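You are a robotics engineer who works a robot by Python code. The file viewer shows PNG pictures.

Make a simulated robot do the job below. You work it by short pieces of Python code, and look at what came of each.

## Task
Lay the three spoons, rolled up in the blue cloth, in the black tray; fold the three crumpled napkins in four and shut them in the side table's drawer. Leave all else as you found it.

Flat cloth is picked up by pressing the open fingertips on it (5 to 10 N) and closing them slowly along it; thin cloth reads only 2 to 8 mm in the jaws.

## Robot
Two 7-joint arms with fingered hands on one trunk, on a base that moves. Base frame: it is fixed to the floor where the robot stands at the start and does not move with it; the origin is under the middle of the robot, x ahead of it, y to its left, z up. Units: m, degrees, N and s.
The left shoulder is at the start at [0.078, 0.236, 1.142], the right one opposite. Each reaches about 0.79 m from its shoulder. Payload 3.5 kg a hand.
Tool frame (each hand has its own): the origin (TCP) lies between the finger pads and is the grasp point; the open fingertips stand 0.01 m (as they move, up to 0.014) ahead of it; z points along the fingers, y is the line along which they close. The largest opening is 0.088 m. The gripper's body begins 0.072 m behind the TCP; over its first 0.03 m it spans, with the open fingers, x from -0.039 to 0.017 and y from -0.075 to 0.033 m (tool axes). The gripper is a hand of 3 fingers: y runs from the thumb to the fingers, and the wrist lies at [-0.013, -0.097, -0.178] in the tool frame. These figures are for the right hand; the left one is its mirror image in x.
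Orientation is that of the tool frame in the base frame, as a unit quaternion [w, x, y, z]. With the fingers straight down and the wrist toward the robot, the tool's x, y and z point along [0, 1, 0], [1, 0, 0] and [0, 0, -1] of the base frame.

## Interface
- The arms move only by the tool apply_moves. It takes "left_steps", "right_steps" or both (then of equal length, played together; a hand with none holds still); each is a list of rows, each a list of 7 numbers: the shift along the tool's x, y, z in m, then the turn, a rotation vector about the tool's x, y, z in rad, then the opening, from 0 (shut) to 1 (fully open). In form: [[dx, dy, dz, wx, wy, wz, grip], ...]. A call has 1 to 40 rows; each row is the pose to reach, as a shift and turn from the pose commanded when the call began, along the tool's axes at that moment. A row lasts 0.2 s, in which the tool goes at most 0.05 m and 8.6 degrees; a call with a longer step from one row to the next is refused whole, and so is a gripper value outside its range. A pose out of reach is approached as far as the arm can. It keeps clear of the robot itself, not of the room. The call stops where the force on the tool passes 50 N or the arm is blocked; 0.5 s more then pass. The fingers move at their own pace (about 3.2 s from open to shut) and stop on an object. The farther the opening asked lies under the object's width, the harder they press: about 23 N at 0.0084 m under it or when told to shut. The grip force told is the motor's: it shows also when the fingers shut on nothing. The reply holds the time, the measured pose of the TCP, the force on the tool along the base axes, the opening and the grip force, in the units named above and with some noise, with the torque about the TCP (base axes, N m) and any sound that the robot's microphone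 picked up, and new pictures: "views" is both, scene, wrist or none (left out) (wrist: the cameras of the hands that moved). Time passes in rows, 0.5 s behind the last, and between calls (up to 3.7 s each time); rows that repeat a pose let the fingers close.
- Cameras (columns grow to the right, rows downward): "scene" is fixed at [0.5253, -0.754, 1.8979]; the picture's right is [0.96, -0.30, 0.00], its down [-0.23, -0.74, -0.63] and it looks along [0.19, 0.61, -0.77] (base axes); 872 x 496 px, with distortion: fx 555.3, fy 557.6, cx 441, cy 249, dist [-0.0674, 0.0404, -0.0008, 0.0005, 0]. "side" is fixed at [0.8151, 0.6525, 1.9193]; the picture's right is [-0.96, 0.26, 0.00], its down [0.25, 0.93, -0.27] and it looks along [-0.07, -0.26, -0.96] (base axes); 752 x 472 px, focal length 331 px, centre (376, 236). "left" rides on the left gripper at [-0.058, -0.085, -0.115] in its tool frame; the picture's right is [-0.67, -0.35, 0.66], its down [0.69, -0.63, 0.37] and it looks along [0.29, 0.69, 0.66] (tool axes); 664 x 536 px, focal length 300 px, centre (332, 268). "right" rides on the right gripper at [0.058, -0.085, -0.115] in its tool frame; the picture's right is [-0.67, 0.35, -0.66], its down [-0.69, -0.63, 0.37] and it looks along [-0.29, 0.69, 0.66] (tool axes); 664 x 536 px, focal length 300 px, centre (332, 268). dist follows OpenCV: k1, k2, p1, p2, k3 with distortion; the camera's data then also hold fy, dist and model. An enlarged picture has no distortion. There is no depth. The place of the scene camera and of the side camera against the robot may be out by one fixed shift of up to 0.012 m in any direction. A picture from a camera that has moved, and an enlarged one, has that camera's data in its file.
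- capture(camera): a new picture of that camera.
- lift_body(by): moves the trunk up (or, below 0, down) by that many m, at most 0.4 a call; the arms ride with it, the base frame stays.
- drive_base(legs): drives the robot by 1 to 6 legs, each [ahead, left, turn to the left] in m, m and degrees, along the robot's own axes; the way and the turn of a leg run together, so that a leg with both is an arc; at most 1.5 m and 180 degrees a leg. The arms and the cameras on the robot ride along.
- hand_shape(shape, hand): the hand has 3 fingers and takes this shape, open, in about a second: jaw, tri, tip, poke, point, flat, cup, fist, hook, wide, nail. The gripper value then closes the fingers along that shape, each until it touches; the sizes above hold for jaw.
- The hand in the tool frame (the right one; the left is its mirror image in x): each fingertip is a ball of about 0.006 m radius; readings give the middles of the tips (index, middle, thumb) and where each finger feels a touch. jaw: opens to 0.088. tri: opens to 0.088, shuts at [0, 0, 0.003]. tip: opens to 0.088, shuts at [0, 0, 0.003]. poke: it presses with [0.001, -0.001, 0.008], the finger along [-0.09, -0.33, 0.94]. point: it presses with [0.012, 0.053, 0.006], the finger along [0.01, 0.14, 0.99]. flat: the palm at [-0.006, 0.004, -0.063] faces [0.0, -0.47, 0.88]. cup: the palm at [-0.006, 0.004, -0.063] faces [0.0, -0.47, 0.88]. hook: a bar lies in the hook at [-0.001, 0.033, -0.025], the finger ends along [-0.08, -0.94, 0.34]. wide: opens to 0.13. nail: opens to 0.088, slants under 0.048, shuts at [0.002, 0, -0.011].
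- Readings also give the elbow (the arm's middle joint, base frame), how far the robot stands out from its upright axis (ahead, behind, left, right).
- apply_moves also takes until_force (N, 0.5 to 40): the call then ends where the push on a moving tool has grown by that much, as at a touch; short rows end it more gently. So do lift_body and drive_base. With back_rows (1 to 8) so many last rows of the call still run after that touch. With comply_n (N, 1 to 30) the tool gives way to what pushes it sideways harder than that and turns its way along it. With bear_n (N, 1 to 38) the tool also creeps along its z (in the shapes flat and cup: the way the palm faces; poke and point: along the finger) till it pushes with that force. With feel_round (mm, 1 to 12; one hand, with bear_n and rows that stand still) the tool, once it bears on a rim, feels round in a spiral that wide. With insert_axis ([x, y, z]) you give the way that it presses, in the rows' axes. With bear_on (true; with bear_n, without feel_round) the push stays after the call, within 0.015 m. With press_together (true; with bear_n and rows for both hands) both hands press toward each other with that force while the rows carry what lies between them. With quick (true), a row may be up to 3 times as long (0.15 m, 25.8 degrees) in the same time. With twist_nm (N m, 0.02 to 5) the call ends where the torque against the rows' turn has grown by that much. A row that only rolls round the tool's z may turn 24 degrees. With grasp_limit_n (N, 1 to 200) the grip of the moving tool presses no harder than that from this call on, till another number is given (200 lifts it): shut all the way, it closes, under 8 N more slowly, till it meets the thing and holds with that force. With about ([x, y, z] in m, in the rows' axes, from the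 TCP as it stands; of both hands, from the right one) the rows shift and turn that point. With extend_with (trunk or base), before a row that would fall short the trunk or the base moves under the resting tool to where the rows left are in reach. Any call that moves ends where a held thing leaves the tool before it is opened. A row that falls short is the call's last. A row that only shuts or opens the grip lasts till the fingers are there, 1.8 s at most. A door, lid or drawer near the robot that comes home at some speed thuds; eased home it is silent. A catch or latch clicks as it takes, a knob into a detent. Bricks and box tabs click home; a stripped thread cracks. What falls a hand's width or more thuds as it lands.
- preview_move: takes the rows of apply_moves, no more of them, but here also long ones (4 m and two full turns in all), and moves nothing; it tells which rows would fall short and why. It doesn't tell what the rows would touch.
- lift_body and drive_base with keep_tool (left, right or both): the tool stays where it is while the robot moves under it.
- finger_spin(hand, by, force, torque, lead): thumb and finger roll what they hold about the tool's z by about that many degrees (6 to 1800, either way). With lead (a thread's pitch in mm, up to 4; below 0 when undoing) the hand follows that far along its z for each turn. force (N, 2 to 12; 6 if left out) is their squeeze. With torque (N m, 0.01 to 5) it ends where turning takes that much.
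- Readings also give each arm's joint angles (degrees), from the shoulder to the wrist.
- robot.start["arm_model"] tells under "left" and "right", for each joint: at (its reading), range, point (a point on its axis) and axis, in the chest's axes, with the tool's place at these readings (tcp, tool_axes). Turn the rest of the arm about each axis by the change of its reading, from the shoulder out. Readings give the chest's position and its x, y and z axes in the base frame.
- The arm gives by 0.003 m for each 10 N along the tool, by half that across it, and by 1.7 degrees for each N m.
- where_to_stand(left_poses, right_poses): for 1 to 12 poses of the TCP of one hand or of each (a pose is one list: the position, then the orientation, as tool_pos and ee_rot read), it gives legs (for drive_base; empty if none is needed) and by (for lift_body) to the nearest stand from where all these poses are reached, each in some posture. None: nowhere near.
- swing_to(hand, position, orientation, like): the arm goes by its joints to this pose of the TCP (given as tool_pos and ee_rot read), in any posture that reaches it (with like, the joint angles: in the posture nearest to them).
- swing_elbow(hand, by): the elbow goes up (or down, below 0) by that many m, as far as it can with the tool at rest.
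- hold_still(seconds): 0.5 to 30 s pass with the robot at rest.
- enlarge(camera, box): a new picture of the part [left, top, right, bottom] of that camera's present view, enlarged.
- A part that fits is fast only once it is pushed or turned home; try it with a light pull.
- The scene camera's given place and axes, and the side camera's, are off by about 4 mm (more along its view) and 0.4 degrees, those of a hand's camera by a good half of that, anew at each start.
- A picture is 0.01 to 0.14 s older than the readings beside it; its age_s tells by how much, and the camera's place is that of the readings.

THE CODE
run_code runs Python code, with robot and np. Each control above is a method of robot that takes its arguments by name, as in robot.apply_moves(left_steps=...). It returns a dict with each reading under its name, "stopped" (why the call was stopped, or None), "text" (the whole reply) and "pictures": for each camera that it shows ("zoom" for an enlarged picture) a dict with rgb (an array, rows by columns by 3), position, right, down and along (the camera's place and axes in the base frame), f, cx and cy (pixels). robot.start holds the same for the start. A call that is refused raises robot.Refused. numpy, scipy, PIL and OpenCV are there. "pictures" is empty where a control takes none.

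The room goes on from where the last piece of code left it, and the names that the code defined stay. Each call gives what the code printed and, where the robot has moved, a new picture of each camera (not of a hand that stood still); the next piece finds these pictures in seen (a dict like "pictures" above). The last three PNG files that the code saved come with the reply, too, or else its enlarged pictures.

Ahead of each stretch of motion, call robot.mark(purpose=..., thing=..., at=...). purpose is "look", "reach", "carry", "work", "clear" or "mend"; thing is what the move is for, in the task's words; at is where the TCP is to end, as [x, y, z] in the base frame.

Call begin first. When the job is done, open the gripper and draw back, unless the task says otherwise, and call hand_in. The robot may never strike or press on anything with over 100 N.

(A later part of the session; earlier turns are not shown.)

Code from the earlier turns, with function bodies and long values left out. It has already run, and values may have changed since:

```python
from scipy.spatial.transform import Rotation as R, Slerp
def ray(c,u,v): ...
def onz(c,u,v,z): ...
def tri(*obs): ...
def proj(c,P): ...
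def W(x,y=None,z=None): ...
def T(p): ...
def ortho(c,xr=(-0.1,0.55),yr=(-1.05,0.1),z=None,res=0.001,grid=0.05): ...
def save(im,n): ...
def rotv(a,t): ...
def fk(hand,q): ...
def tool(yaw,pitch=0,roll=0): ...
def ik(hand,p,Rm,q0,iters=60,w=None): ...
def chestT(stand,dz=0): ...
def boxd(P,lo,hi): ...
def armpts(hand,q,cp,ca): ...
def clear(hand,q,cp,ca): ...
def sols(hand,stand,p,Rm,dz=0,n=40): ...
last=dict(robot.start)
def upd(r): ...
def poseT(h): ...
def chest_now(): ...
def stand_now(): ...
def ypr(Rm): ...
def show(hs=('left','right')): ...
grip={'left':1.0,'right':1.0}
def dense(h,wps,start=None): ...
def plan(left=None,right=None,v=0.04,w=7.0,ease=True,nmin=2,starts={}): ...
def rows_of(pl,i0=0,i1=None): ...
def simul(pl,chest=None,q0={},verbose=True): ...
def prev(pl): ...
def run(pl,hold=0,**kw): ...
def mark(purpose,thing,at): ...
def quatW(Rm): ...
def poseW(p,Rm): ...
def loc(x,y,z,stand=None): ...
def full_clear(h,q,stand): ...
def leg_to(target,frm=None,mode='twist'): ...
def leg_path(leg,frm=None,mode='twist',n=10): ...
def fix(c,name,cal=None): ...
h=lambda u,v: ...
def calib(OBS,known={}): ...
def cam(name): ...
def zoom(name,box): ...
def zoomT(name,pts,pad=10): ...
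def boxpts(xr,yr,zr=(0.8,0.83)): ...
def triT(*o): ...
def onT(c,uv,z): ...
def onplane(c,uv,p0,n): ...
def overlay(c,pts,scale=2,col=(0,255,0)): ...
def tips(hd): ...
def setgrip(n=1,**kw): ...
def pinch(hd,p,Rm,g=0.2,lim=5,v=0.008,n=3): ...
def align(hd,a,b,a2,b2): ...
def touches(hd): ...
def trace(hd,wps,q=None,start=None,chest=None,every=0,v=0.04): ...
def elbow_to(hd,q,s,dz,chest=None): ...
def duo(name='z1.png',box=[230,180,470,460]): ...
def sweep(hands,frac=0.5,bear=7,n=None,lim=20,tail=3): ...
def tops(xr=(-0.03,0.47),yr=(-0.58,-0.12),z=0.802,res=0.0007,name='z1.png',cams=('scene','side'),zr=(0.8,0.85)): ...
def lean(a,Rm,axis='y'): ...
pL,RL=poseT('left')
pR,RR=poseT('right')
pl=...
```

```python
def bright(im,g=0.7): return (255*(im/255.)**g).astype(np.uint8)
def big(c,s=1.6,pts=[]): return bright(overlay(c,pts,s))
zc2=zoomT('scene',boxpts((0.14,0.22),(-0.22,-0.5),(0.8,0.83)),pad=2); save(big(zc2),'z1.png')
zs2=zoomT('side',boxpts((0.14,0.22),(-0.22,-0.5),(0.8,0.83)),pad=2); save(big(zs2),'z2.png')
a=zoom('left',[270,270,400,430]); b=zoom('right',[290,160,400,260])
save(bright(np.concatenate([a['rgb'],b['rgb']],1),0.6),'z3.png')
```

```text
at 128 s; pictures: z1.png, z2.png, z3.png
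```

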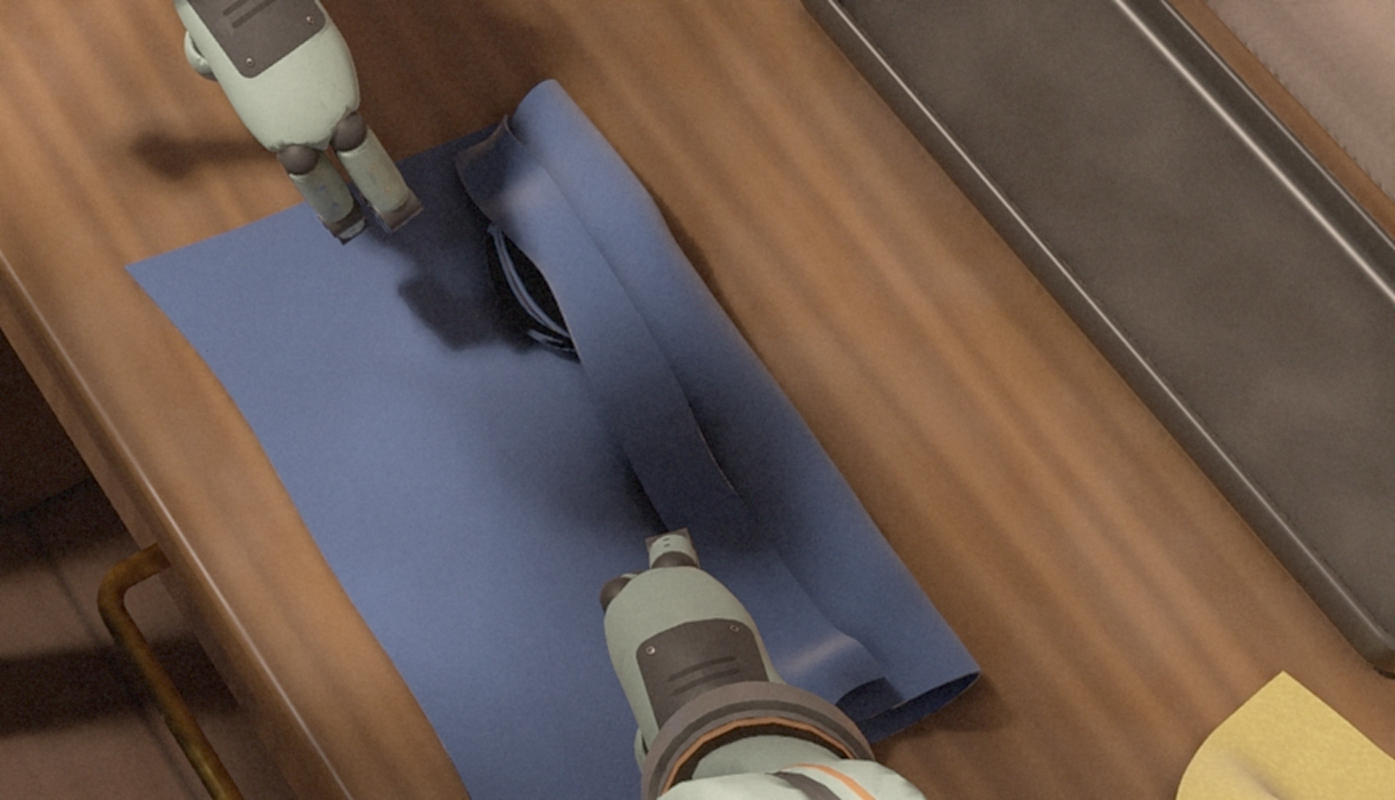

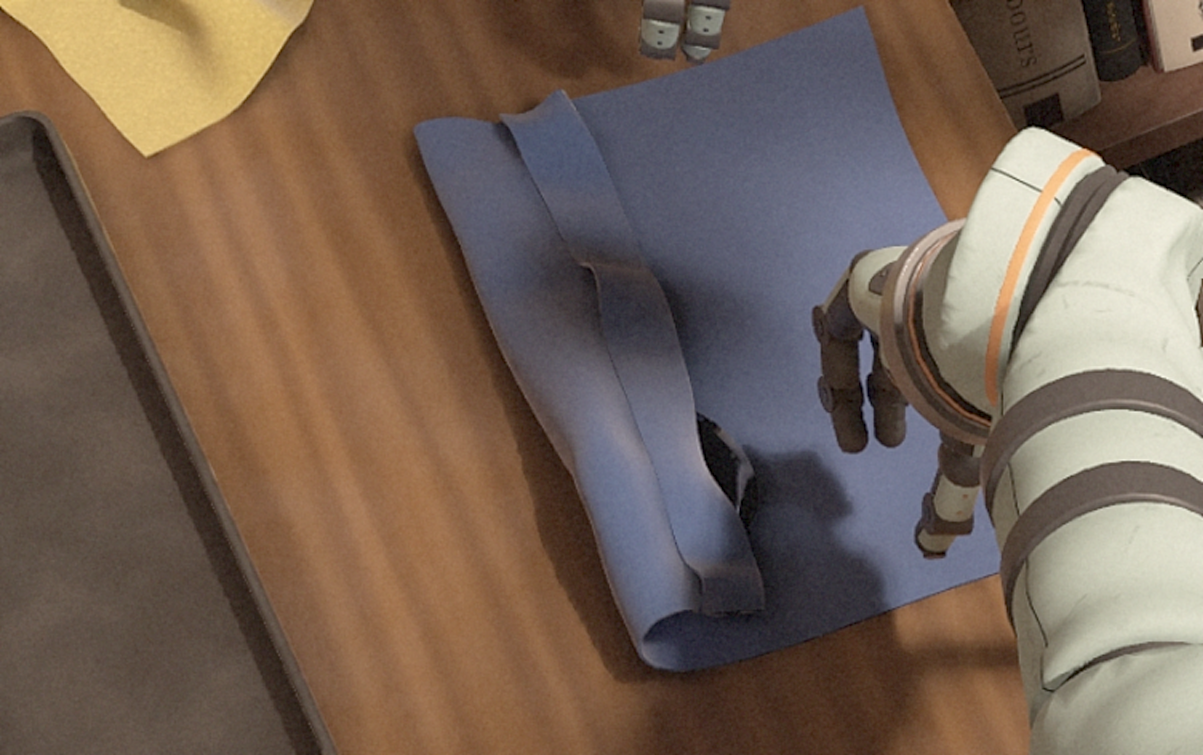

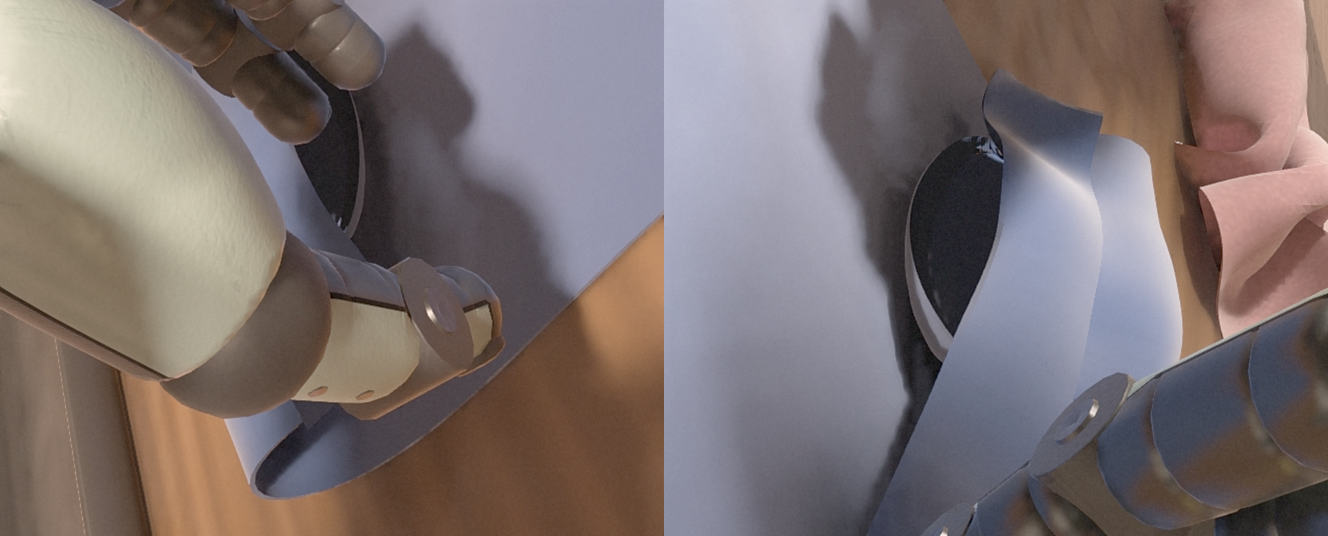

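```python
print('FL',triT((zc2,126/1.6,266/1.6),(a if False else fix(seen['left'],'left'),522,261)),'FR',triT((zs2,863/1.6,7/1.6),(fix(seen['right'],'right'),125,294)))
for l0 in (20,30):
  for yw,l1 in [(85,-30),(65,-40),(55,-45)]:
    print(l0,yw,l1)
    q,s=trace('right',[((0.06,-0.47,0.835),lean(l0,tool(80))),((0.042,-0.469,0.812),lean(l0,tool(82)))])
    q,s=trace('right',[((0.08,-0.455,0.875),lean(l0-15,tool((yw+82)/2))),((0.16,-0.455,0.895),lean(-10,tool(yw))),((0.228,-0.455,0.85),lean(l1,tool(yw)))],q,s)
    q,s=trace('left',[((0.06,-0.24,0.835),lean(l0,tool(-88))),((0.046,-0.24,0.812),lean(l0,tool(-88)))])
    q,s=trace('left',[((0.08,-0.255,0.875),lean(l0-15,tool(-(yw+82)/2))),((0.16,-0.255,0.895),lean(-10,tool(-yw))),((0.228,-0.255,0.85),lean(l1,tool(-yw)))],q,s)
```

```text
FL (array([ 0.0365, -0.2226,  0.8015]), [0.0001, 0.0001]) FR (array([ 0.0298, -0.4842,  0.8014]), [0.0006, 0.0006])
20 85 -30
right book 0.043 elbow-table 0.116 bad 0 q [  -0.   23.    8.  130.   99. -111.  -37.] elb [-0.28 -0.58  0.85]
right book -0.02 elbow-table 0.127 bad 0 q [  69.   29.  -29.   34.  139. -136.  -15.] elb [ 0.03 -0.55  1.03]
left book 0.443 elbow-table 0.16 bad 0 q [ 72.  44. -91. 132.  39. -65.  50.] elb [0.07 0.13 1.05]
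left book 0.435 elbow-table 0.16 bad 0 q [ 84.  26. -81.  49. 158. -82. -22.] elb [0.11 0.02 1.08]
20 65 -40
right book 0.043 elbow-table 0.116 bad 0 q [  -0.   23.    8.  130.   99. -111.  -37.] elb [-0.28 -0.58  0.85]
right book -0.014 elbow-table 0.121 bad 0 q [  69.   29.  -28.   36.  132. -133.    5.] elb [ 0.03 -0.55  1.03]
left book 0.443 elbow-table 0.16 bad 0 q [ 72.  44. -91. 132.  39. -65.  50.] elb [0.07 0.13 1.05]
left book 0.433 elbow-table 0.16 bad 0 q [ 83.  25. -78.  49. 149. -83.   4.] elb [0.1  0.01 1.07]
20 55 -45
right book 0.043 elbow-table 0.116 bad 0 q [  -0.   23.    8.  130.   99. -111.  -37.] elb [-0.28 -0.58  0.85]
right book -0.011 elbow-table 0.118 bad 0 q [  69.   28.  -29.   36.  129. -134.   16.] elb [ 0.04 -0.54  1.03]
left book 0.443 elbow-table 0.16 bad 0 q [ 72.  44. -91. 132.  39. -65.  50.] elb [0.07 0.13 1.05]
left book 0.432 elbow-table 0.16 bad 0 q [ 83.  24. -75.  47. 146. -87.  17.] elb [0.1  0.01 1.07]
30 85 -30
right book 0.047 elbow-table 0.116 bad 0 q [  -6.   15.   12.  133.   93. -106.  -53.] elb [-0.31 -0.54  0.84]
right book -0.016 elbow-table 0.124 bad 0 q [  69.   29.  -29.   34.  139. -136.  -15.] elb [ 0.03 -0.55  1.03]
left book 0.442 elbow-table 0.143 bad 0 q [ 68.  41. -93. 134.  29. -75.  53.] elb [0.07 0.12 1.02]
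left book 0.433 elbow-table 0.143 bad 0 q [ 84.  26. -80.  49. 157. -82. -21.] elb [0.1  0.02 1.08]
30 65 -40
right book 0.047 elbow-table 0.116 bad 0 q [  -6.   15.   12.  133.   93. -106.  -53.] elb [-0.31 -0.54  0.84]
right book -0.008 elbow-table 0.117 bad 0 q [  68.   29.  -27.   36.  132. -134.    5.] elb [ 0.03 -0.55  1.03]
left book 0.442 elbow-table 0.143 bad 0 q [ 68.  41. -93. 134.  29. -75.  53.] elb [0.07 0.12 1.02]
left book 0.431 elbow-table 0.143 bad 0 q [ 82.  25. -75.  49. 147. -84.   5.] elb [0.1  0.01 1.07]
30 55 -45
right book 0.047 elbow-table 0.116 bad 0 q [  -6.   15.   12.  133.   93. -106.  -53.] elb [-0.31 -0.54  0.84]
right book -0.003 elbow-table 0.114 bad 0 q [  69.   28.  -27.   36.  128. -134.   16.] elb [ 0.04 -0.54  1.03]
left book 0.442 elbow-table 0.143 bad 0 q [ 68.  41. -93. 134.  29. -75.  53.] elb [0.07 0.12 1.02]
left book 0.43 elbow-table 0.143 bad 0 q [ 81.  23. -71.  47. 142. -89.  19.] elb [0.1  0.01 1.07]
at 128 s; pictures: none, as the robot has not moved
```

```python
for y0,y1,y2,de in [(80,30,30,0),(65,25,30,0),(65,10,10,0),(80,50,55,-0.03),(65,30,40,-0.03)]:
    print(y0,y1,y2,de)
    q,s=trace('right',[((0.06,-0.47,0.835),tool(y0,0,-28)),((0.042,-0.467,0.812),tool(y0,0,-28))])
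    if de: q=elbow_to('right',q,s,de)
    q,s=trace('right',[((0.08,-0.453,0.875),lean(15,tool((y0+y1)/2))),((0.16,-0.453,0.89),lean(-5,tool(y1))),((0.228,-0.453,0.85),lean(-42,tool(y2)))],q,s,every=3)
```

```text
80 30 30 0
right book 0.047 elbow-table 0.116 bad 0 q [  -5.   17.    9.  135.   87. -107.  -46.] elb [-0.3  -0.54  0.85]
    0 [  -5.   17.    9.  135.   87. -107.  -46.] [-0.3  -0.54  0.85] 0.09
    3 [   3.   20.    8.  138.   89. -110.  -19.] [-0.26 -0.56  0.85] 0.071
    6 [  13.   24.    6.  135.   88. -114.    9.] [-0.2  -0.58  0.86] 0.052
    9 [  28.   29.   -2.  122.   88. -122.   37.] [-0.13 -0.6   0.89] 0.037
    12 [  43.   32.  -10.   99.  101. -130.   50.] [-0.06 -0.6   0.94] 0.035
    15 [  57.   29.  -17.   66.  110. -136.   48.] [ 0.   -0.57  0.98] 0.076
right book 0.033 elbow-table 0.091 bad 0 q [  60.   28.  -17.   60.  110. -137.   46.] elb [ 0.01 -0.56  0.99]
65 25 30 0
right book 0.047 elbow-table 0.116 bad 0 q [  -8.   11.    6.  140.   70. -101.  -38.] elb [-0.32 -0.51  0.84]
    0 [  -8.   11.    6.  140.   70. -101.  -38.] [-0.32 -0.51  0.84] 0.116
    3 [   1.   14.    8.  142.   78. -111.  -11.] [-0.27 -0.53  0.84] 0.104
    6 [  15.   18.    6.  135.   81. -120.   20.] [-0.19 -0.55  0.85] 0.082
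    9 [  32.   23.   -0.  118.   87. -132.   48.] [-0.11 -0.57  0.89] 0.065
    12 [  47.   27.   -7.   90.  104. -140.   54.] [-0.04 -0.57  0.94] 0.063
    15 [  59.   24.  -10.   60.  107. -143.   49.] [ 0.01 -0.54  0.98] 0.101
right book 0.059 elbow-table 0.077 bad 0 q [  59.   24.  -10.   60.  107. -143.   49.] elb [ 0.01 -0.54  0.98]
65 10 10 0
right book 0.047 elbow-table 0.116 bad 0 q [  -8.   11.    6.  140.   70. -101.  -38.] elb [-0.32 -0.51  0.84]
    0 [  -8.   11.    6.  140.   70. -101.  -38.] [-0.32 -0.51  0.84] 0.116
    3 [  -1.   11.    7.  142.   74. -108.  -15.] [-0.28 -0.52  0.84] 0.118
    6 [   7.   11.    9.  141.   74. -115.   10.] [-0.23 -0.52  0.83] 0.12
    9 [  22.   12.    4.  131.   72. -133.   42.] [-0.15 -0.52  0.85] 0.117
    12 [  37.   11.    4.  113.   85. -156.   68.] [-0.08 -0.5   0.88] 0.131
    15 [  50.   17.   -2.   84.  100. -162.   79.] [-0.02 -0.52  0.94] 0.113
right book 0.11 elbow-table 0.058 bad 3 q [  57.   15.   -1.   67.   96. -161.   74.] elb [ 0.   -0.51  0.96]
80 50 55 -0.03
right book 0.047 elbow-table 0.116 bad 0 q [  -5.   17.    9.  135.   87. -107.  -46.] elb [-0.3  -0.54  0.85]
  elbow [-0.28 -0.47  0.83] [  -1.    1.   17.  136.   91. -126.  -46.]
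    0 [  -1.    1.   17.  136.   91. -126.  -46.] [-0.28 -0.47  0.83] 0.09
    3 [   9.   12.   13.  136.   99. -130.  -12.] [-0.22 -0.53  0.84] 0.099
    6 [  25.   22.    7.  122.  102. -131.   16.] [-0.14 -0.57  0.87] 0.065
    9 [  40.   28.   -2.   99.  110. -134.   29.] [-0.07 -0.59  0.92] 0.049
    12 [  56.   28.  -10.   65.  120. -140.   28.] [-0.   -0.56  0.98] 0.076
right book 0.049 elbow-table 0.082 bad 0 q [  64.   24.  -11.   43.  119. -142.   22.] elb [ 0.03 -0.54  1.01]
65 30 40 -0.03
right book 0.047 elbow-table 0.116 bad 0 q [  -8.   11.    6.  140.   70. -101.  -38.] elb [-0.32 -0.51  0.84]
  elbow [-0.31 -0.46  0.83] [  -6.    0.   11.  140.   72. -111.  -43.]
    0 [  -6.    0.   11.  140.   72. -111.  -43.] [-0.31 -0.46  0.83] 0.116
    3 [   4.    4.   13.  141.   82. -122.  -12.] [-0.25 -0.48  0.83] 0.113
    6 [  18.   11.   10.  133.   86. -131.   19.] [-0.18 -0.52  0.84] 0.115
    9 [  34.   18.    4.  114.   93. -140.   45.] [-0.09 -0.55  0.88] 0.089
    12 [  48.   23.   -2.   85.  108. -146.   48.] [-0.03 -0.56  0.94] 0.08
    15 [  60.   21.   -3.   55.  109. -148.   41.] [ 0.01 -0.53  0.98] 0.115
right book 0.078 elbow-table 0.069 bad 0 q [  60.   21.   -3.   55.  109. -148.   41.] elb [ 0.01 -0.53  0.98]
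at 128 s; pictures: none, as the robot has not moved
```

```python
mark('reach','the blue cloth',(0.046,-0.238,0.81))
r=upd(robot.hand_shape(shape='tip',hand='left')); grip['left']=1.0
RL=tool(-88,0,28); RR=tool(66,3,-26)
pl=plan(left=[((0.065,-0.238,0.845),lean(24,tool(-88)),0.5),((0.046,-0.2375,0.830),RL,0.36),((0.044,-0.2375,0.8135),RL,0.36)],
        right=[((0.06,-0.468,0.842),tool(69,4,-23),0.4),((0.042,-0.4685,0.830),RR,0.36),((0.040,-0.4685,0.8135),RR,0.36)],v=[0.006,0.012,0.008])
simul(pl); prev(pl); r=run(pl,hold=2); show(); print(last['left_fingertips'],tips('left'),tips('right'))
a,b=duo('z2.png',[230,180,470,460])
```

```text
left rows 13 bad [] {'book': 0.443, 'table': 0.043, 'wall': 0.334, 'thermos': 0.19} q end [ 70.  42. -93. 135.  32. -75.  53.] elb [0.07 0.12 1.03] max dq 5.0
right rows 13 bad [] {'book': 0.047, 'table': 0.043, 'wall': 0.357, 'thermos': 0.633} q end [  -8.   12.    9.  139.   77. -102.  -38.] elb [-0.32 -0.52  0.84] max dq 4.0
every row is in reach
left fingertips at the last pose, as now bent (base frame): [[0.819, -0.252, 0.811], [0.795, -0.204, 0.851], [0.796, -0.155, 0.812]]
right fingertips at the last pose, as now bent (base frame): [[0.85, -0.408, 0.81], [0.862, -0.411, 0.816], [0.843, -0.455, 0.811]]
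t 132.9 stand [-0.287 -0.213 -4.6  ] stopped None
left [ 0.044  -0.2369  0.8134] ypr [-88.1  -0.1  27.6] w 0.0299 gf 0.2 F [-2.3  0.   0.8] q [70, 42, -93, 135, 32, -75, 54] elb [0.07 0.12 1.03] {'book': 0.444, 'table': 0.045, 'wall': 0.348, 'thermos': 0.198}
right [ 0.0404 -0.4682  0.8135] ypr [ 66.    2.8 -25.9] w 0.0324 gf 0.0 F [ 0.1 -2.3 -1.4] q [-8, 12, 8, 139, 76, -102, -38] elb [-0.32 -0.52  0.84] {'book': 0.104, 'table': 0.046, 'wall': 0.414, 'thermos': 0.649}
  | left joints allow a turn about the tool's z of: [140.0, -120.0]
  | right joints allow a turn about the tool's z of: [30.0, -280.0]
[[0.0003, 0.0224, 0.0041], [0.0068, -0.0024, -0.04], [0.0005, -0.0218, 0.0027]] [array([ 0.0469, -0.2592,  0.8099]), array([ 0.0314, -0.235 ,  0.852 ]), array([ 0.0449, -0.2151,  0.8113])] [array([ 0.046 , -0.4476,  0.8099]), array([ 0.0583, -0.4515,  0.8158]), array([ 0.0323, -0.4896,  0.8106])]
at 133 s; pictures: scene, right, left, side, z2.png
```

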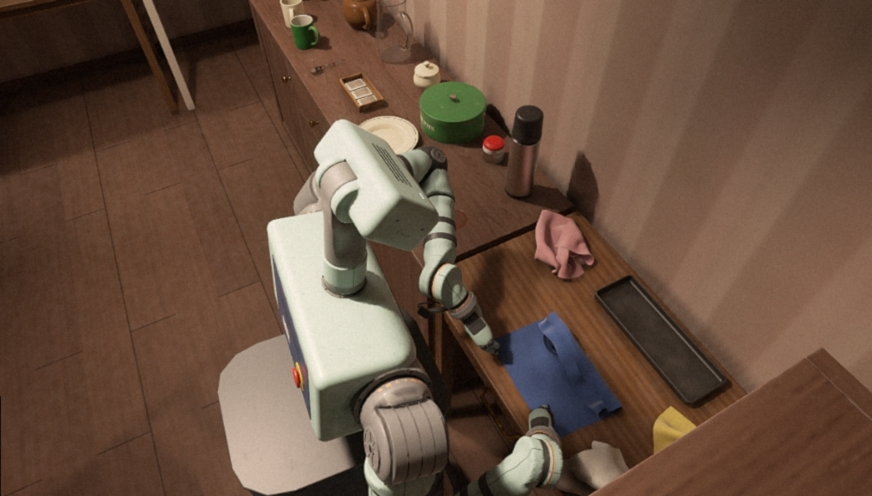

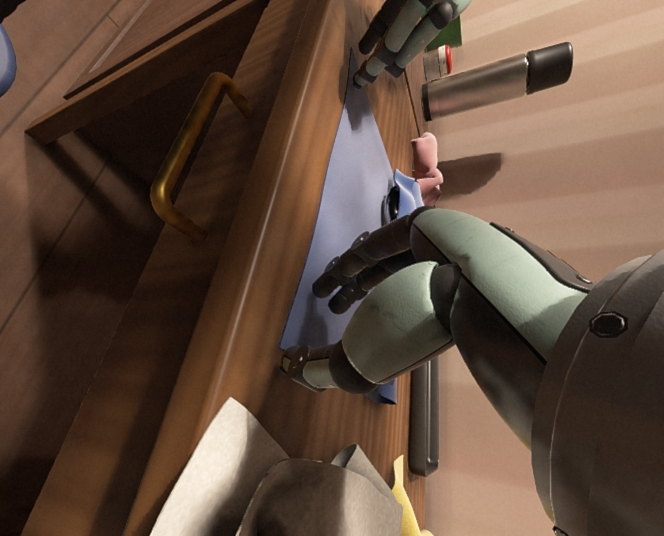

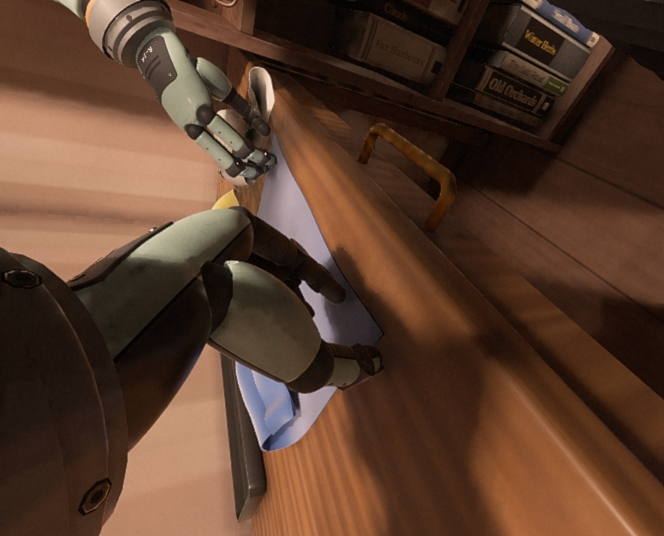

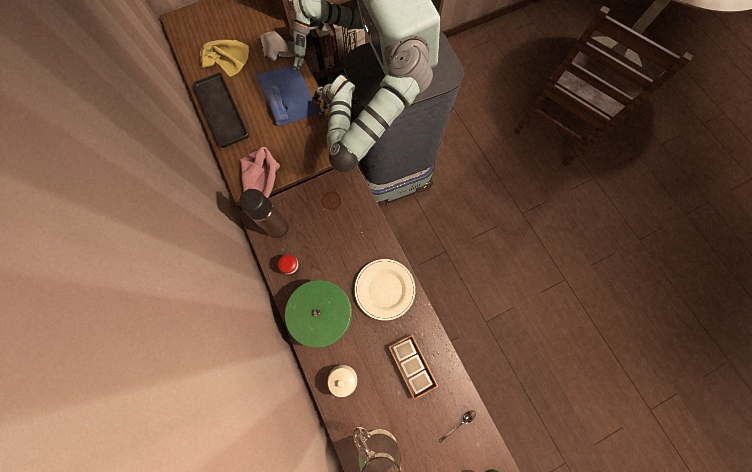

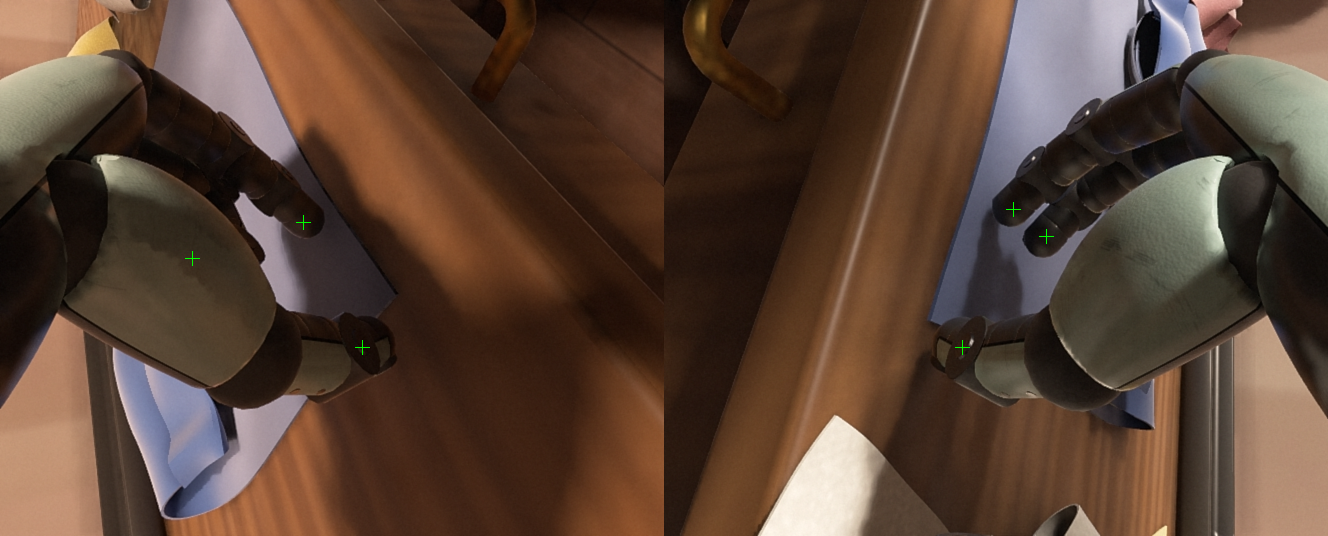

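```python
hL=zoom('left',[340,100,480,250]); hR=zoom('right',[130,55,290,255])
save(bright(np.concatenate([hL['rgb'],hR['rgb']],1)),'z3.png')
def press_sweep(hands,frac=0.5,bear=7,lim=20,pre=4,tail=2,step=0.004):
    kw={}; m=int(np.ceil(max(grip[x] for x in hands)*0.088/step))
    for hd in hands:
        g0=grip[hd]; f=frac[hd] if isinstance(frac,dict) else frac
        kw[hd+'_steps']=[[0,0,0,0,0,0,g0]]*pre
    r=upd(robot.apply_moves(**kw,bear_n=bear,grasp_limit_n=lim)); print([ (hd,poseT(hd)[0].round(4),last[hd+'_wrist_force']) for hd in hands])
    return sweep(hands,frac,bear,m,lim,tail)
mark('work','the blue cloth',(0.046,-0.255,0.81))
r=press_sweep(['left','right']); show(); print(last['left_fingertips'],last['right_fingertips'])
a,b=duo('z2.png',[230,180,470,460]); o=tops(xr=(-0.03,0.30),res=0.0007)
```

```text
[('left', array([ 0.0454, -0.2371,  0.8102]), [-4.7, 0.2, 7.6]), ('right', array([ 0.0413, -0.4685,  0.8114]), [-2.2, -3.6, 8.9])]
t 136.6 stand [-0.287 -0.213 -4.6  ] stopped stopped in row 10 (left hand): the held thing left the tool; the commanded pose is now the measured one
left [ 0.0475 -0.2517  0.8103] ypr [-88.2  -0.2  27.8] w 0.0 gf 0.1 F [-3.8  1.6  3.9] q [70, 39, -92, 132, 34, -75, 53] elb [0.08 0.1  1.03] {'book': 0.43, 'table': 0.042, 'wall': 0.346, 'thermos': 0.197}
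right [ 0.0501 -0.4545  0.8114] ypr [ 66.    2.9 -26.1] w 0.005 gf 20.0 F [-0.6 -2.6  2.4] q [-6, 11, 5, 138, 73, -101, -37] elb [-0.31 -0.51  0.84] {'book': 0.118, 'table': 0.043, 'wall': 0.428, 'thermos': 0.633}
  | left_touch: [[-0.0028, 0.001, 0.0062], -, -]
  | right_touch: [[0.0102, 0.0019, 0.0068], -, -]
  | left joints allow a turn about the tool's z of: [140.0, -120.0]
  | right joints allow a turn about the tool's z of: [30.0, -290.0]
  | stopped in row 10 (left hand): the held thing left the tool; the commanded pose is now the measured one
[[-0.0019, 0.0008, 0.0025], [0.0067, -0.0043, -0.0405], [0.0018, -0.0065, 0.0043]] [[0.0066, 0.0029, 0.0021], [-0.0087, 0.0035, -0.0003], [-0.0012, 0.0034, -0.0011]]
at 137 s; pictures: scene, right, left, side, z3.png, z2.png, z1.png
```

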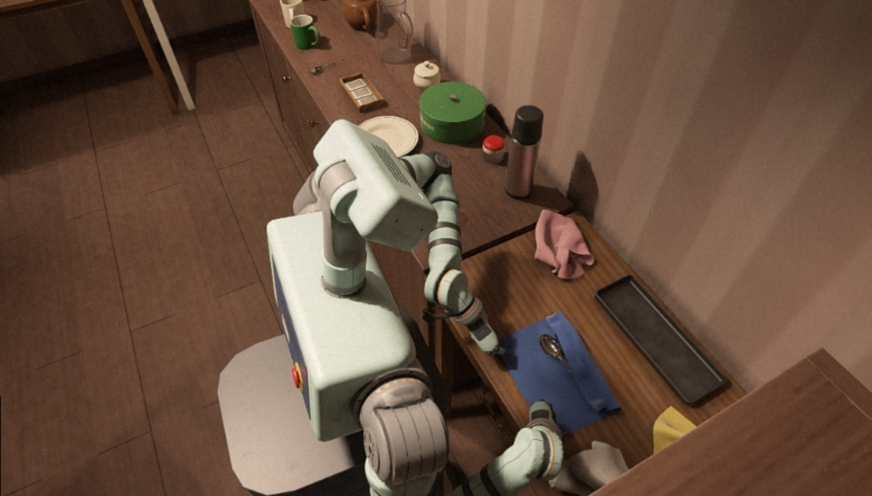

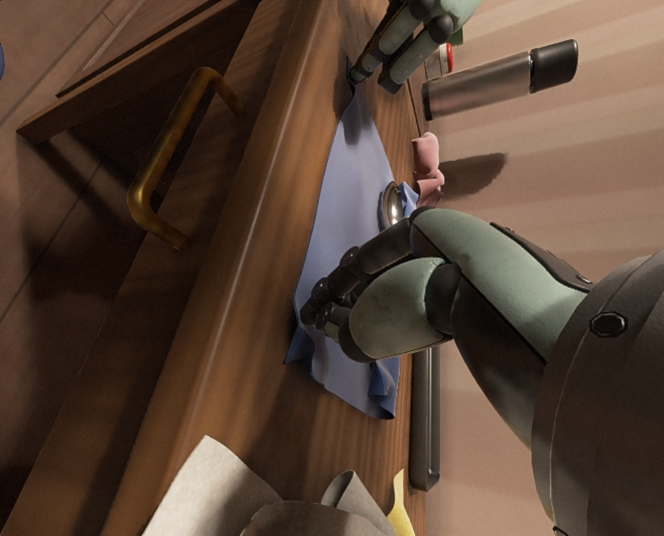

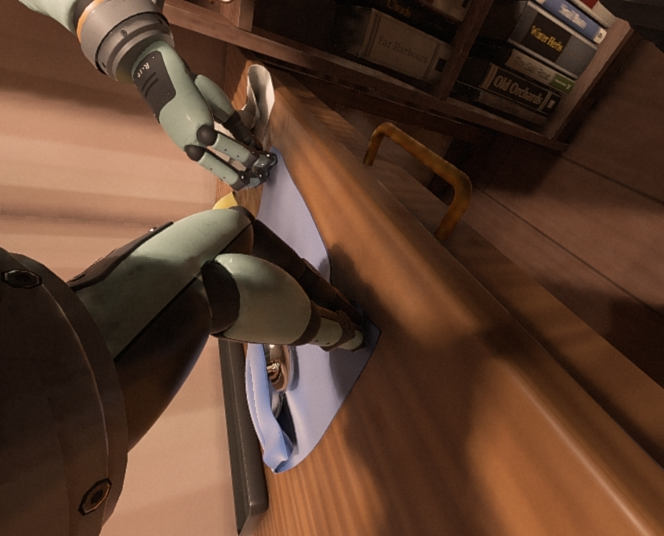

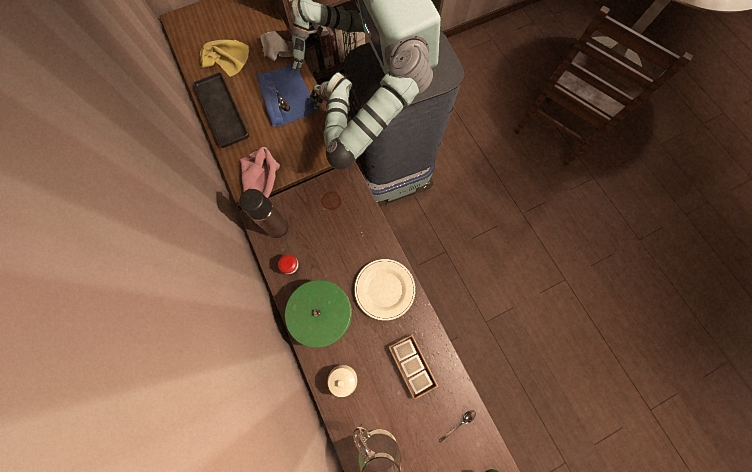

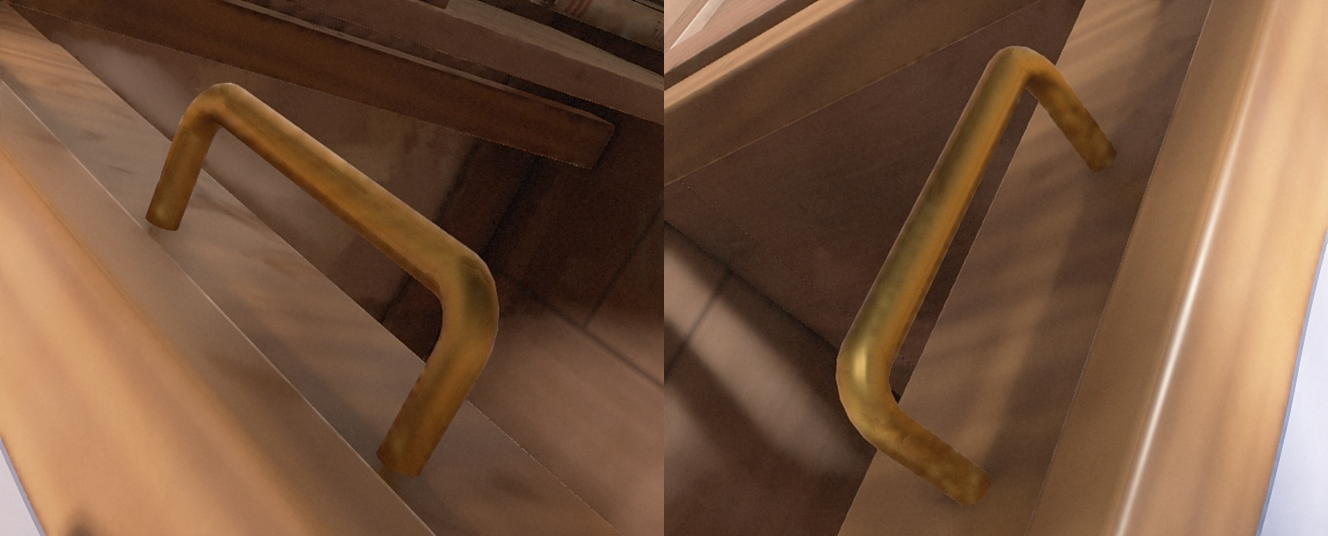

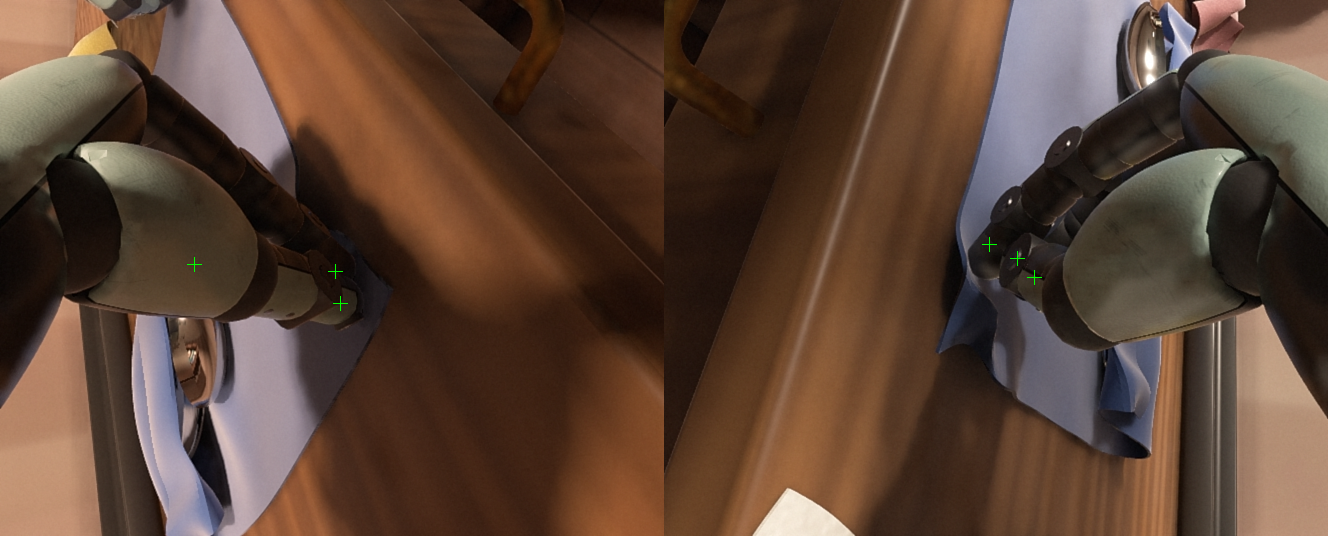

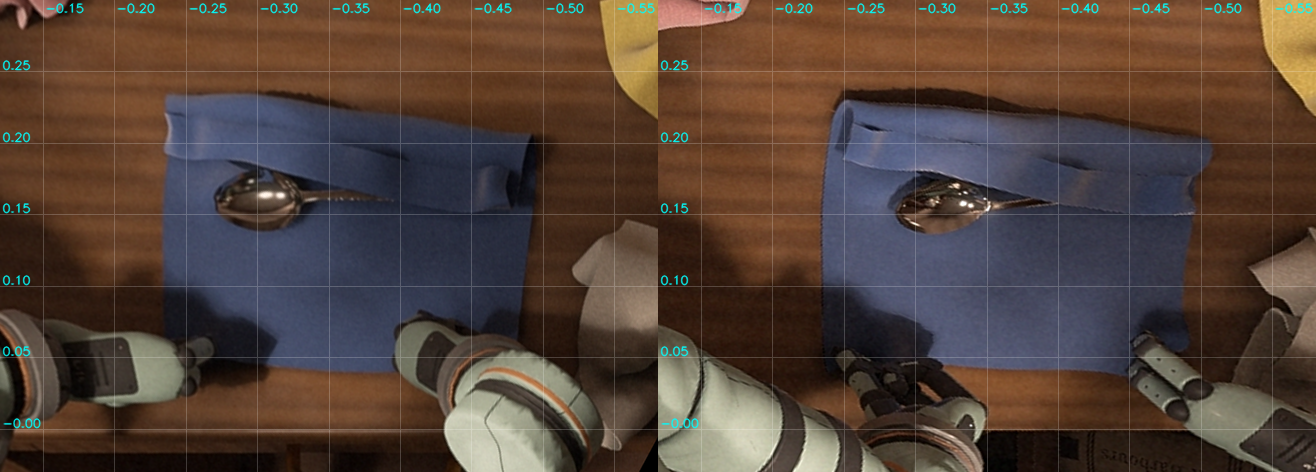

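```python
zc2=zoomT('scene',boxpts((0.12,0.23),(-0.22,-0.5),(0.8,0.83)),pad=2); save(big(zc2),'z1.png')
zs2=zoomT('side',boxpts((0.12,0.23),(-0.22,-0.5),(0.8,0.83)),pad=2); save(big(zs2),'z2.png')
a=zoom('left',[230,330,340,480]); b=zoom('right',[350,160,440,250])
save(bright(np.concatenate([a['rgb'],b['rgb']],1),0.6),'z3.png')
```

```text
at 137 s; pictures: z1.png, z2.png, z3.png
```

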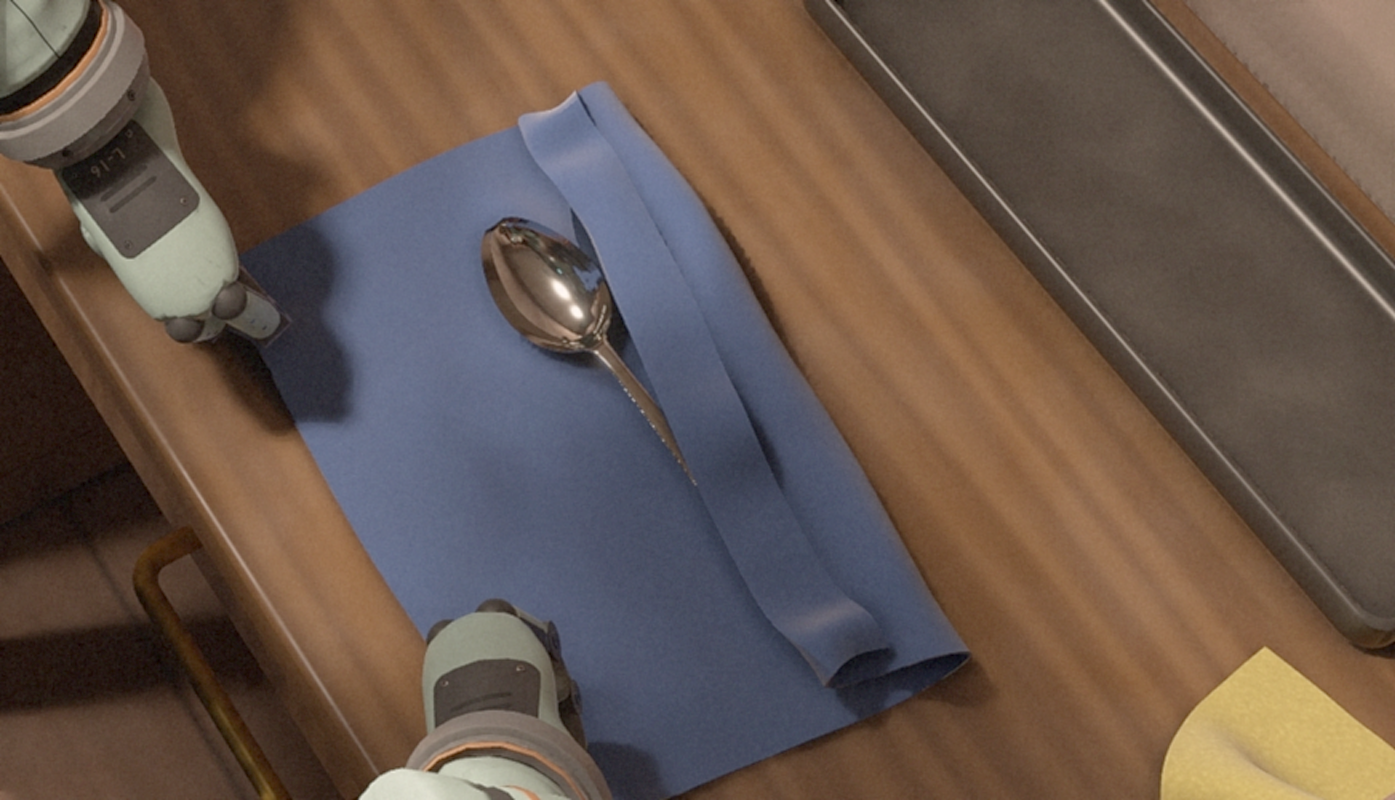

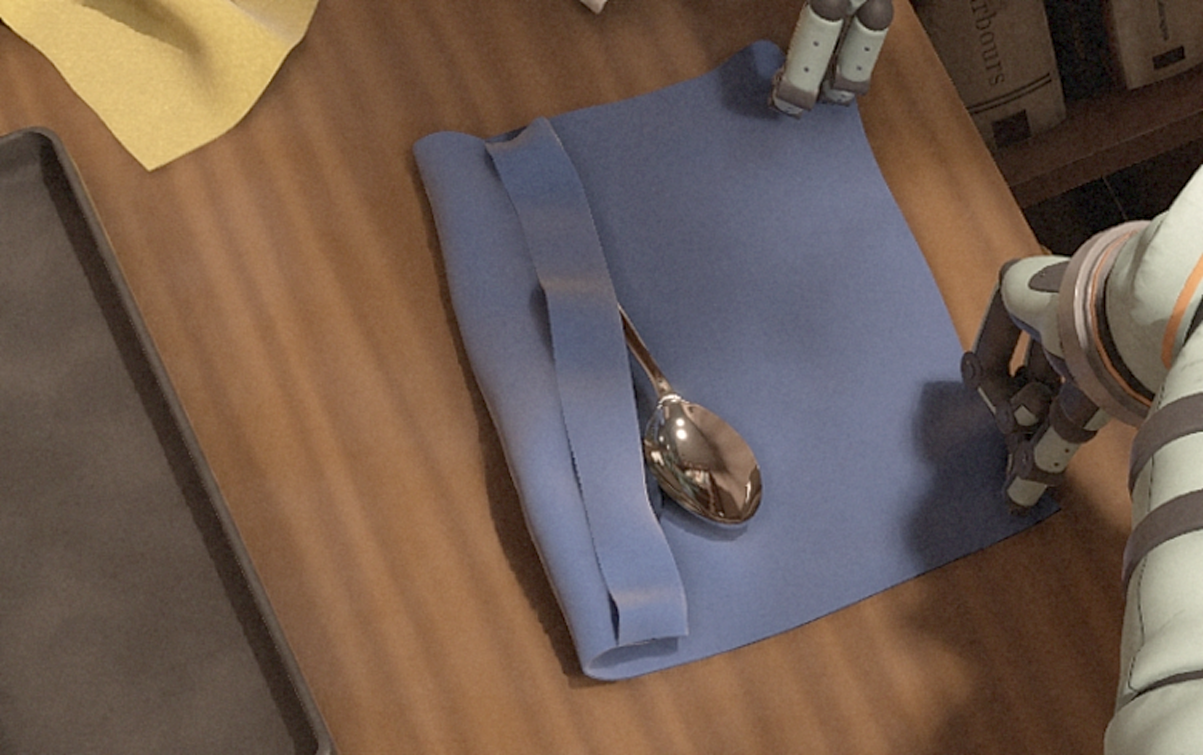

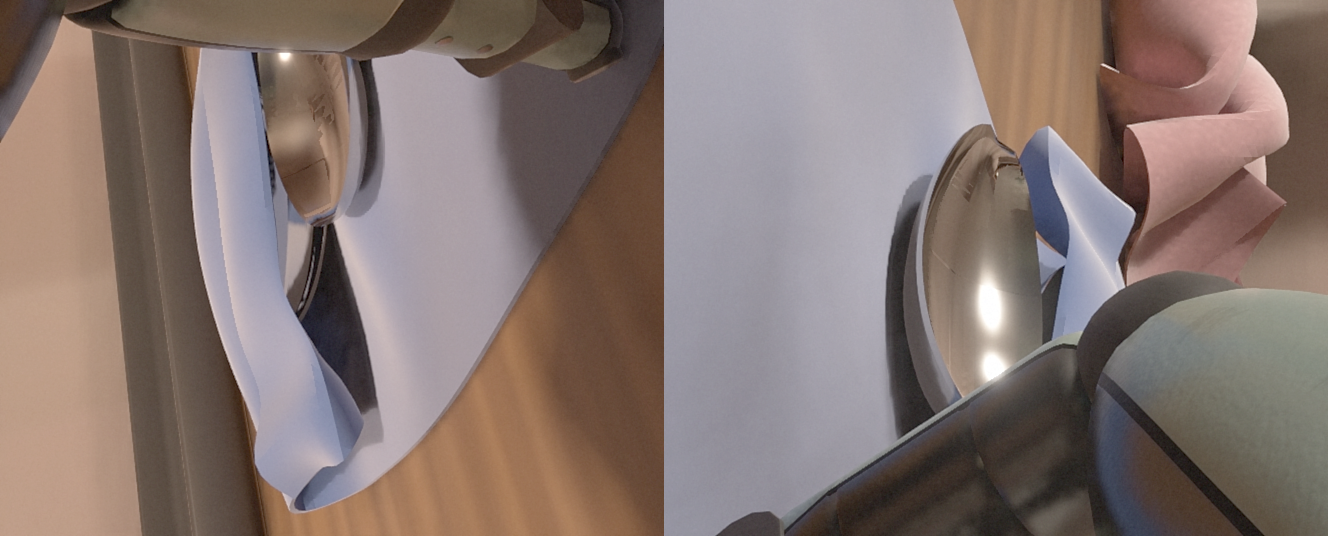

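```python
def P2(a,b,s=1.6,ca=None,cb=None):
    p,e=triT((ca or zc2,(a[0]+.5)/s-.5,(a[1]+.5)/s-.5),(cb or zs2,(b[0]+.5)/s-.5,(b[1]+.5)/s-.5)); return p.round(4),e[0]
for n,a_,b_ in [('fold L',(520,116),(688,636)),('hem corner',(578,92),(620,645)),('fold R',(830,686),(543,118)),('hem R',(892,650),(486,145)),('J',(600,345),(668,398)),('tip',(497,222),(740,522)),('FL',(241,254),(1060,510))]:
    print(n,P2(a_,b_))
print('handle',[triT((hL,*u),(hR,v[0]-664,v[1])) for u,v in [((400,462),(1103,157)),((163,222),(975,492)),((468,290),(1018,65)),((222,103),(866,385))]])
```

```text
fold L (array([ 0.1895, -0.2398,  0.8131]), 0.0003)
hem corner (array([ 0.2137, -0.2436,  0.8179]), 0.0001)
fold R (array([ 0.1512, -0.4819,  0.8139]), 0.0012)
hem R (array([ 0.1772, -0.4813,  0.8134]), 0.0002)
J (array([ 0.1566, -0.3376,  0.8168]), 0.0002)
tip (array([ 0.1532, -0.2756,  0.8153]), 0.0003)
FL (array([ 0.0511, -0.2356,  0.8109]), 0.0111)
handle [(array([ 0.0209, -0.2977,  0.7264]), [0.0002, 0.0002]), (array([ 0.022 , -0.4188,  0.7258]), [0.0009, 0.0009]), (array([-0.0136, -0.3045,  0.7267]), [0.0005, 0.0005]), (array([-0.0123, -0.4125,  0.7255]), [0.0014, 0.0014])]
at 137 s; pictures: none, as the robot has not moved
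```

```python
HS=[((0,-0.02,-0.085),0.03),((0,0.025,-0.07),0.022),((0,0.04,-0.035),0.02),((0.005,-0.035,-0.06),0.022),((0,-0.035,-0.025),0.014),((-0.005,-0.06,-0.125),0.04),((0.058,-0.085,-0.115),0.022),((-0.013,-0.097,-0.178),0.05),((0,0,-0.002),0.015)]
def hs(hd,p,Rm):
    sx=np.array([1 if hd=='right' else -1,1,1]); return np.array([p+Rm@(np.array(c)*sx) for c,r in HS]),np.array([r for c,r in HS])
def hh(pl):
    out=[]
    n=len(next(iter(pl.values()))[0])
    for i in range(n):
        S=[hs(hd,*((pl[hd][0][i],pl[hd][1][i].as_matrix()) if hd in pl else poseT(hd))) for hd in ('left','right')]
        out.append((np.linalg.norm(S[0][0][:,None]-S[1][0][None],axis=2)-S[0][1][:,None]-S[1][1][None]).min())
    low={hd:round(min(float((lambda s:(s[0][:8,2]-s[1][:8]).min())(hs(hd,pl[hd][0][i],pl[hd][1][i].as_matrix()))) for i in range(n)),3) for hd in pl}
    print('hand-hand',round(min(out),3),'lowest body',low); return min(out)
mark('mend','the blue cloth',(0.2,-0.247,0.815))
pL,RL=poseT('left'); pR,RR=poseT('right')
pl=plan(left=[(pL+[0,0,0.004],RL,0.1),(pL+[0.005,0,0.03],RL,0.4),((0.13,-0.24,0.875),tool(-45,8,12),0.7)],
        right=[(pR+[-0.004,-0.010,0.002],RR,0.25),(pR+[-0.002,-0.011,0.03],RR,0.3),((0.075,-0.44,0.86),tool(66,3,-25),0.2)],v=[0.003,0.015,0.035])
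simul(pl); hh(pl); r=run(pl)
r=upd(robot.hand_shape(shape='jaw',hand='left')); grip['left']=1.0
RL=tool(0,15)
pl=plan(left=[((0.185,-0.245,0.86),tool(-12,14,2),0.55),((0.199,-0.246,0.838),RL,0.42)],v=[0.012,0.008]); simul(pl); hh(pl); prev(pl)
r=run(pl,hold=2); show(); print(tips('left'))
a=zoom('left',[230,200,500,480]); save(big(a,1.6,tips('left')+[(0.1895,-0.2398,0.8131),(0.2137,-0.2436,0.8179)]),'z1.png')
```

```text
left rows 14 bad [] {'book': 0.428, 'table': 0.04, 'wall': 0.338, 'thermos': 0.19} q end [ 69.  40. -74. 128.  51. -95.  89.] elb [0.07 0.11 1.04] max dq 6.0
right rows 14 bad [] {'book': 0.084, 'table': 0.041, 'wall': 0.394, 'thermos': 0.607} q end [   5.   17.    3.  140.   78. -110.  -19.] elb [-0.25 -0.55  0.84] max dq 6.0
hand-hand 0.082 lowest body {'left': 0.819, 'right': 0.818}
left rows 10 bad [] {'book': 0.381, 'table': 0.067, 'wall': 0.288, 'thermos': 0.197} q end [  59.   24.  -66.  109.   43. -120.  126.] elb [0.05 0.05 0.96] max dq 6.0
hand-hand 0.061 lowest body {'left': 0.839}
every row is in reach
left fingertips at the last pose, as now bent (base frame): [[1.008, -0.179, 0.848], [1.001, -0.166, 0.846], [0.913, -0.192, 0.824]]
t 143.9 stand [-0.287 -0.213 -4.6  ] stopped None
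left [ 0.1991 -0.2462  0.8383] ypr [-0.2 15.2  0.2] w 0.0374 gf 0.0 F [-1.6 -0.2 -0.4] q [58, 24, -66, 110, 43, -121, 126] elb [0.05 0.05 0.96] {'book': 0.381, 'table': 0.07, 'wall': 0.292, 'thermos': 0.234}
right [ 0.0755 -0.4415  0.8581] ypr [ 65.9   2.9 -24.8] w 0.0176 gf 0.0 F [-0.8 -2.5 -1.9] q [5, 20, 2, 140, 78, -108, -17] elb [-0.25 -0.56  0.85] {'book': 0.077, 'table': 0.091, 'wall': 0.387, 'thermos': 0.608}
  | left joints allow a turn about the tool's z of: [90.0, -60.0]
[array([ 0.2228, -0.2504,  0.8414]), array([ 0.224 , -0.237 ,  0.8424]), array([ 0.1756, -0.2458,  0.8296])]
at 144 s; pictures: scene, right, left, side, z1.png
```

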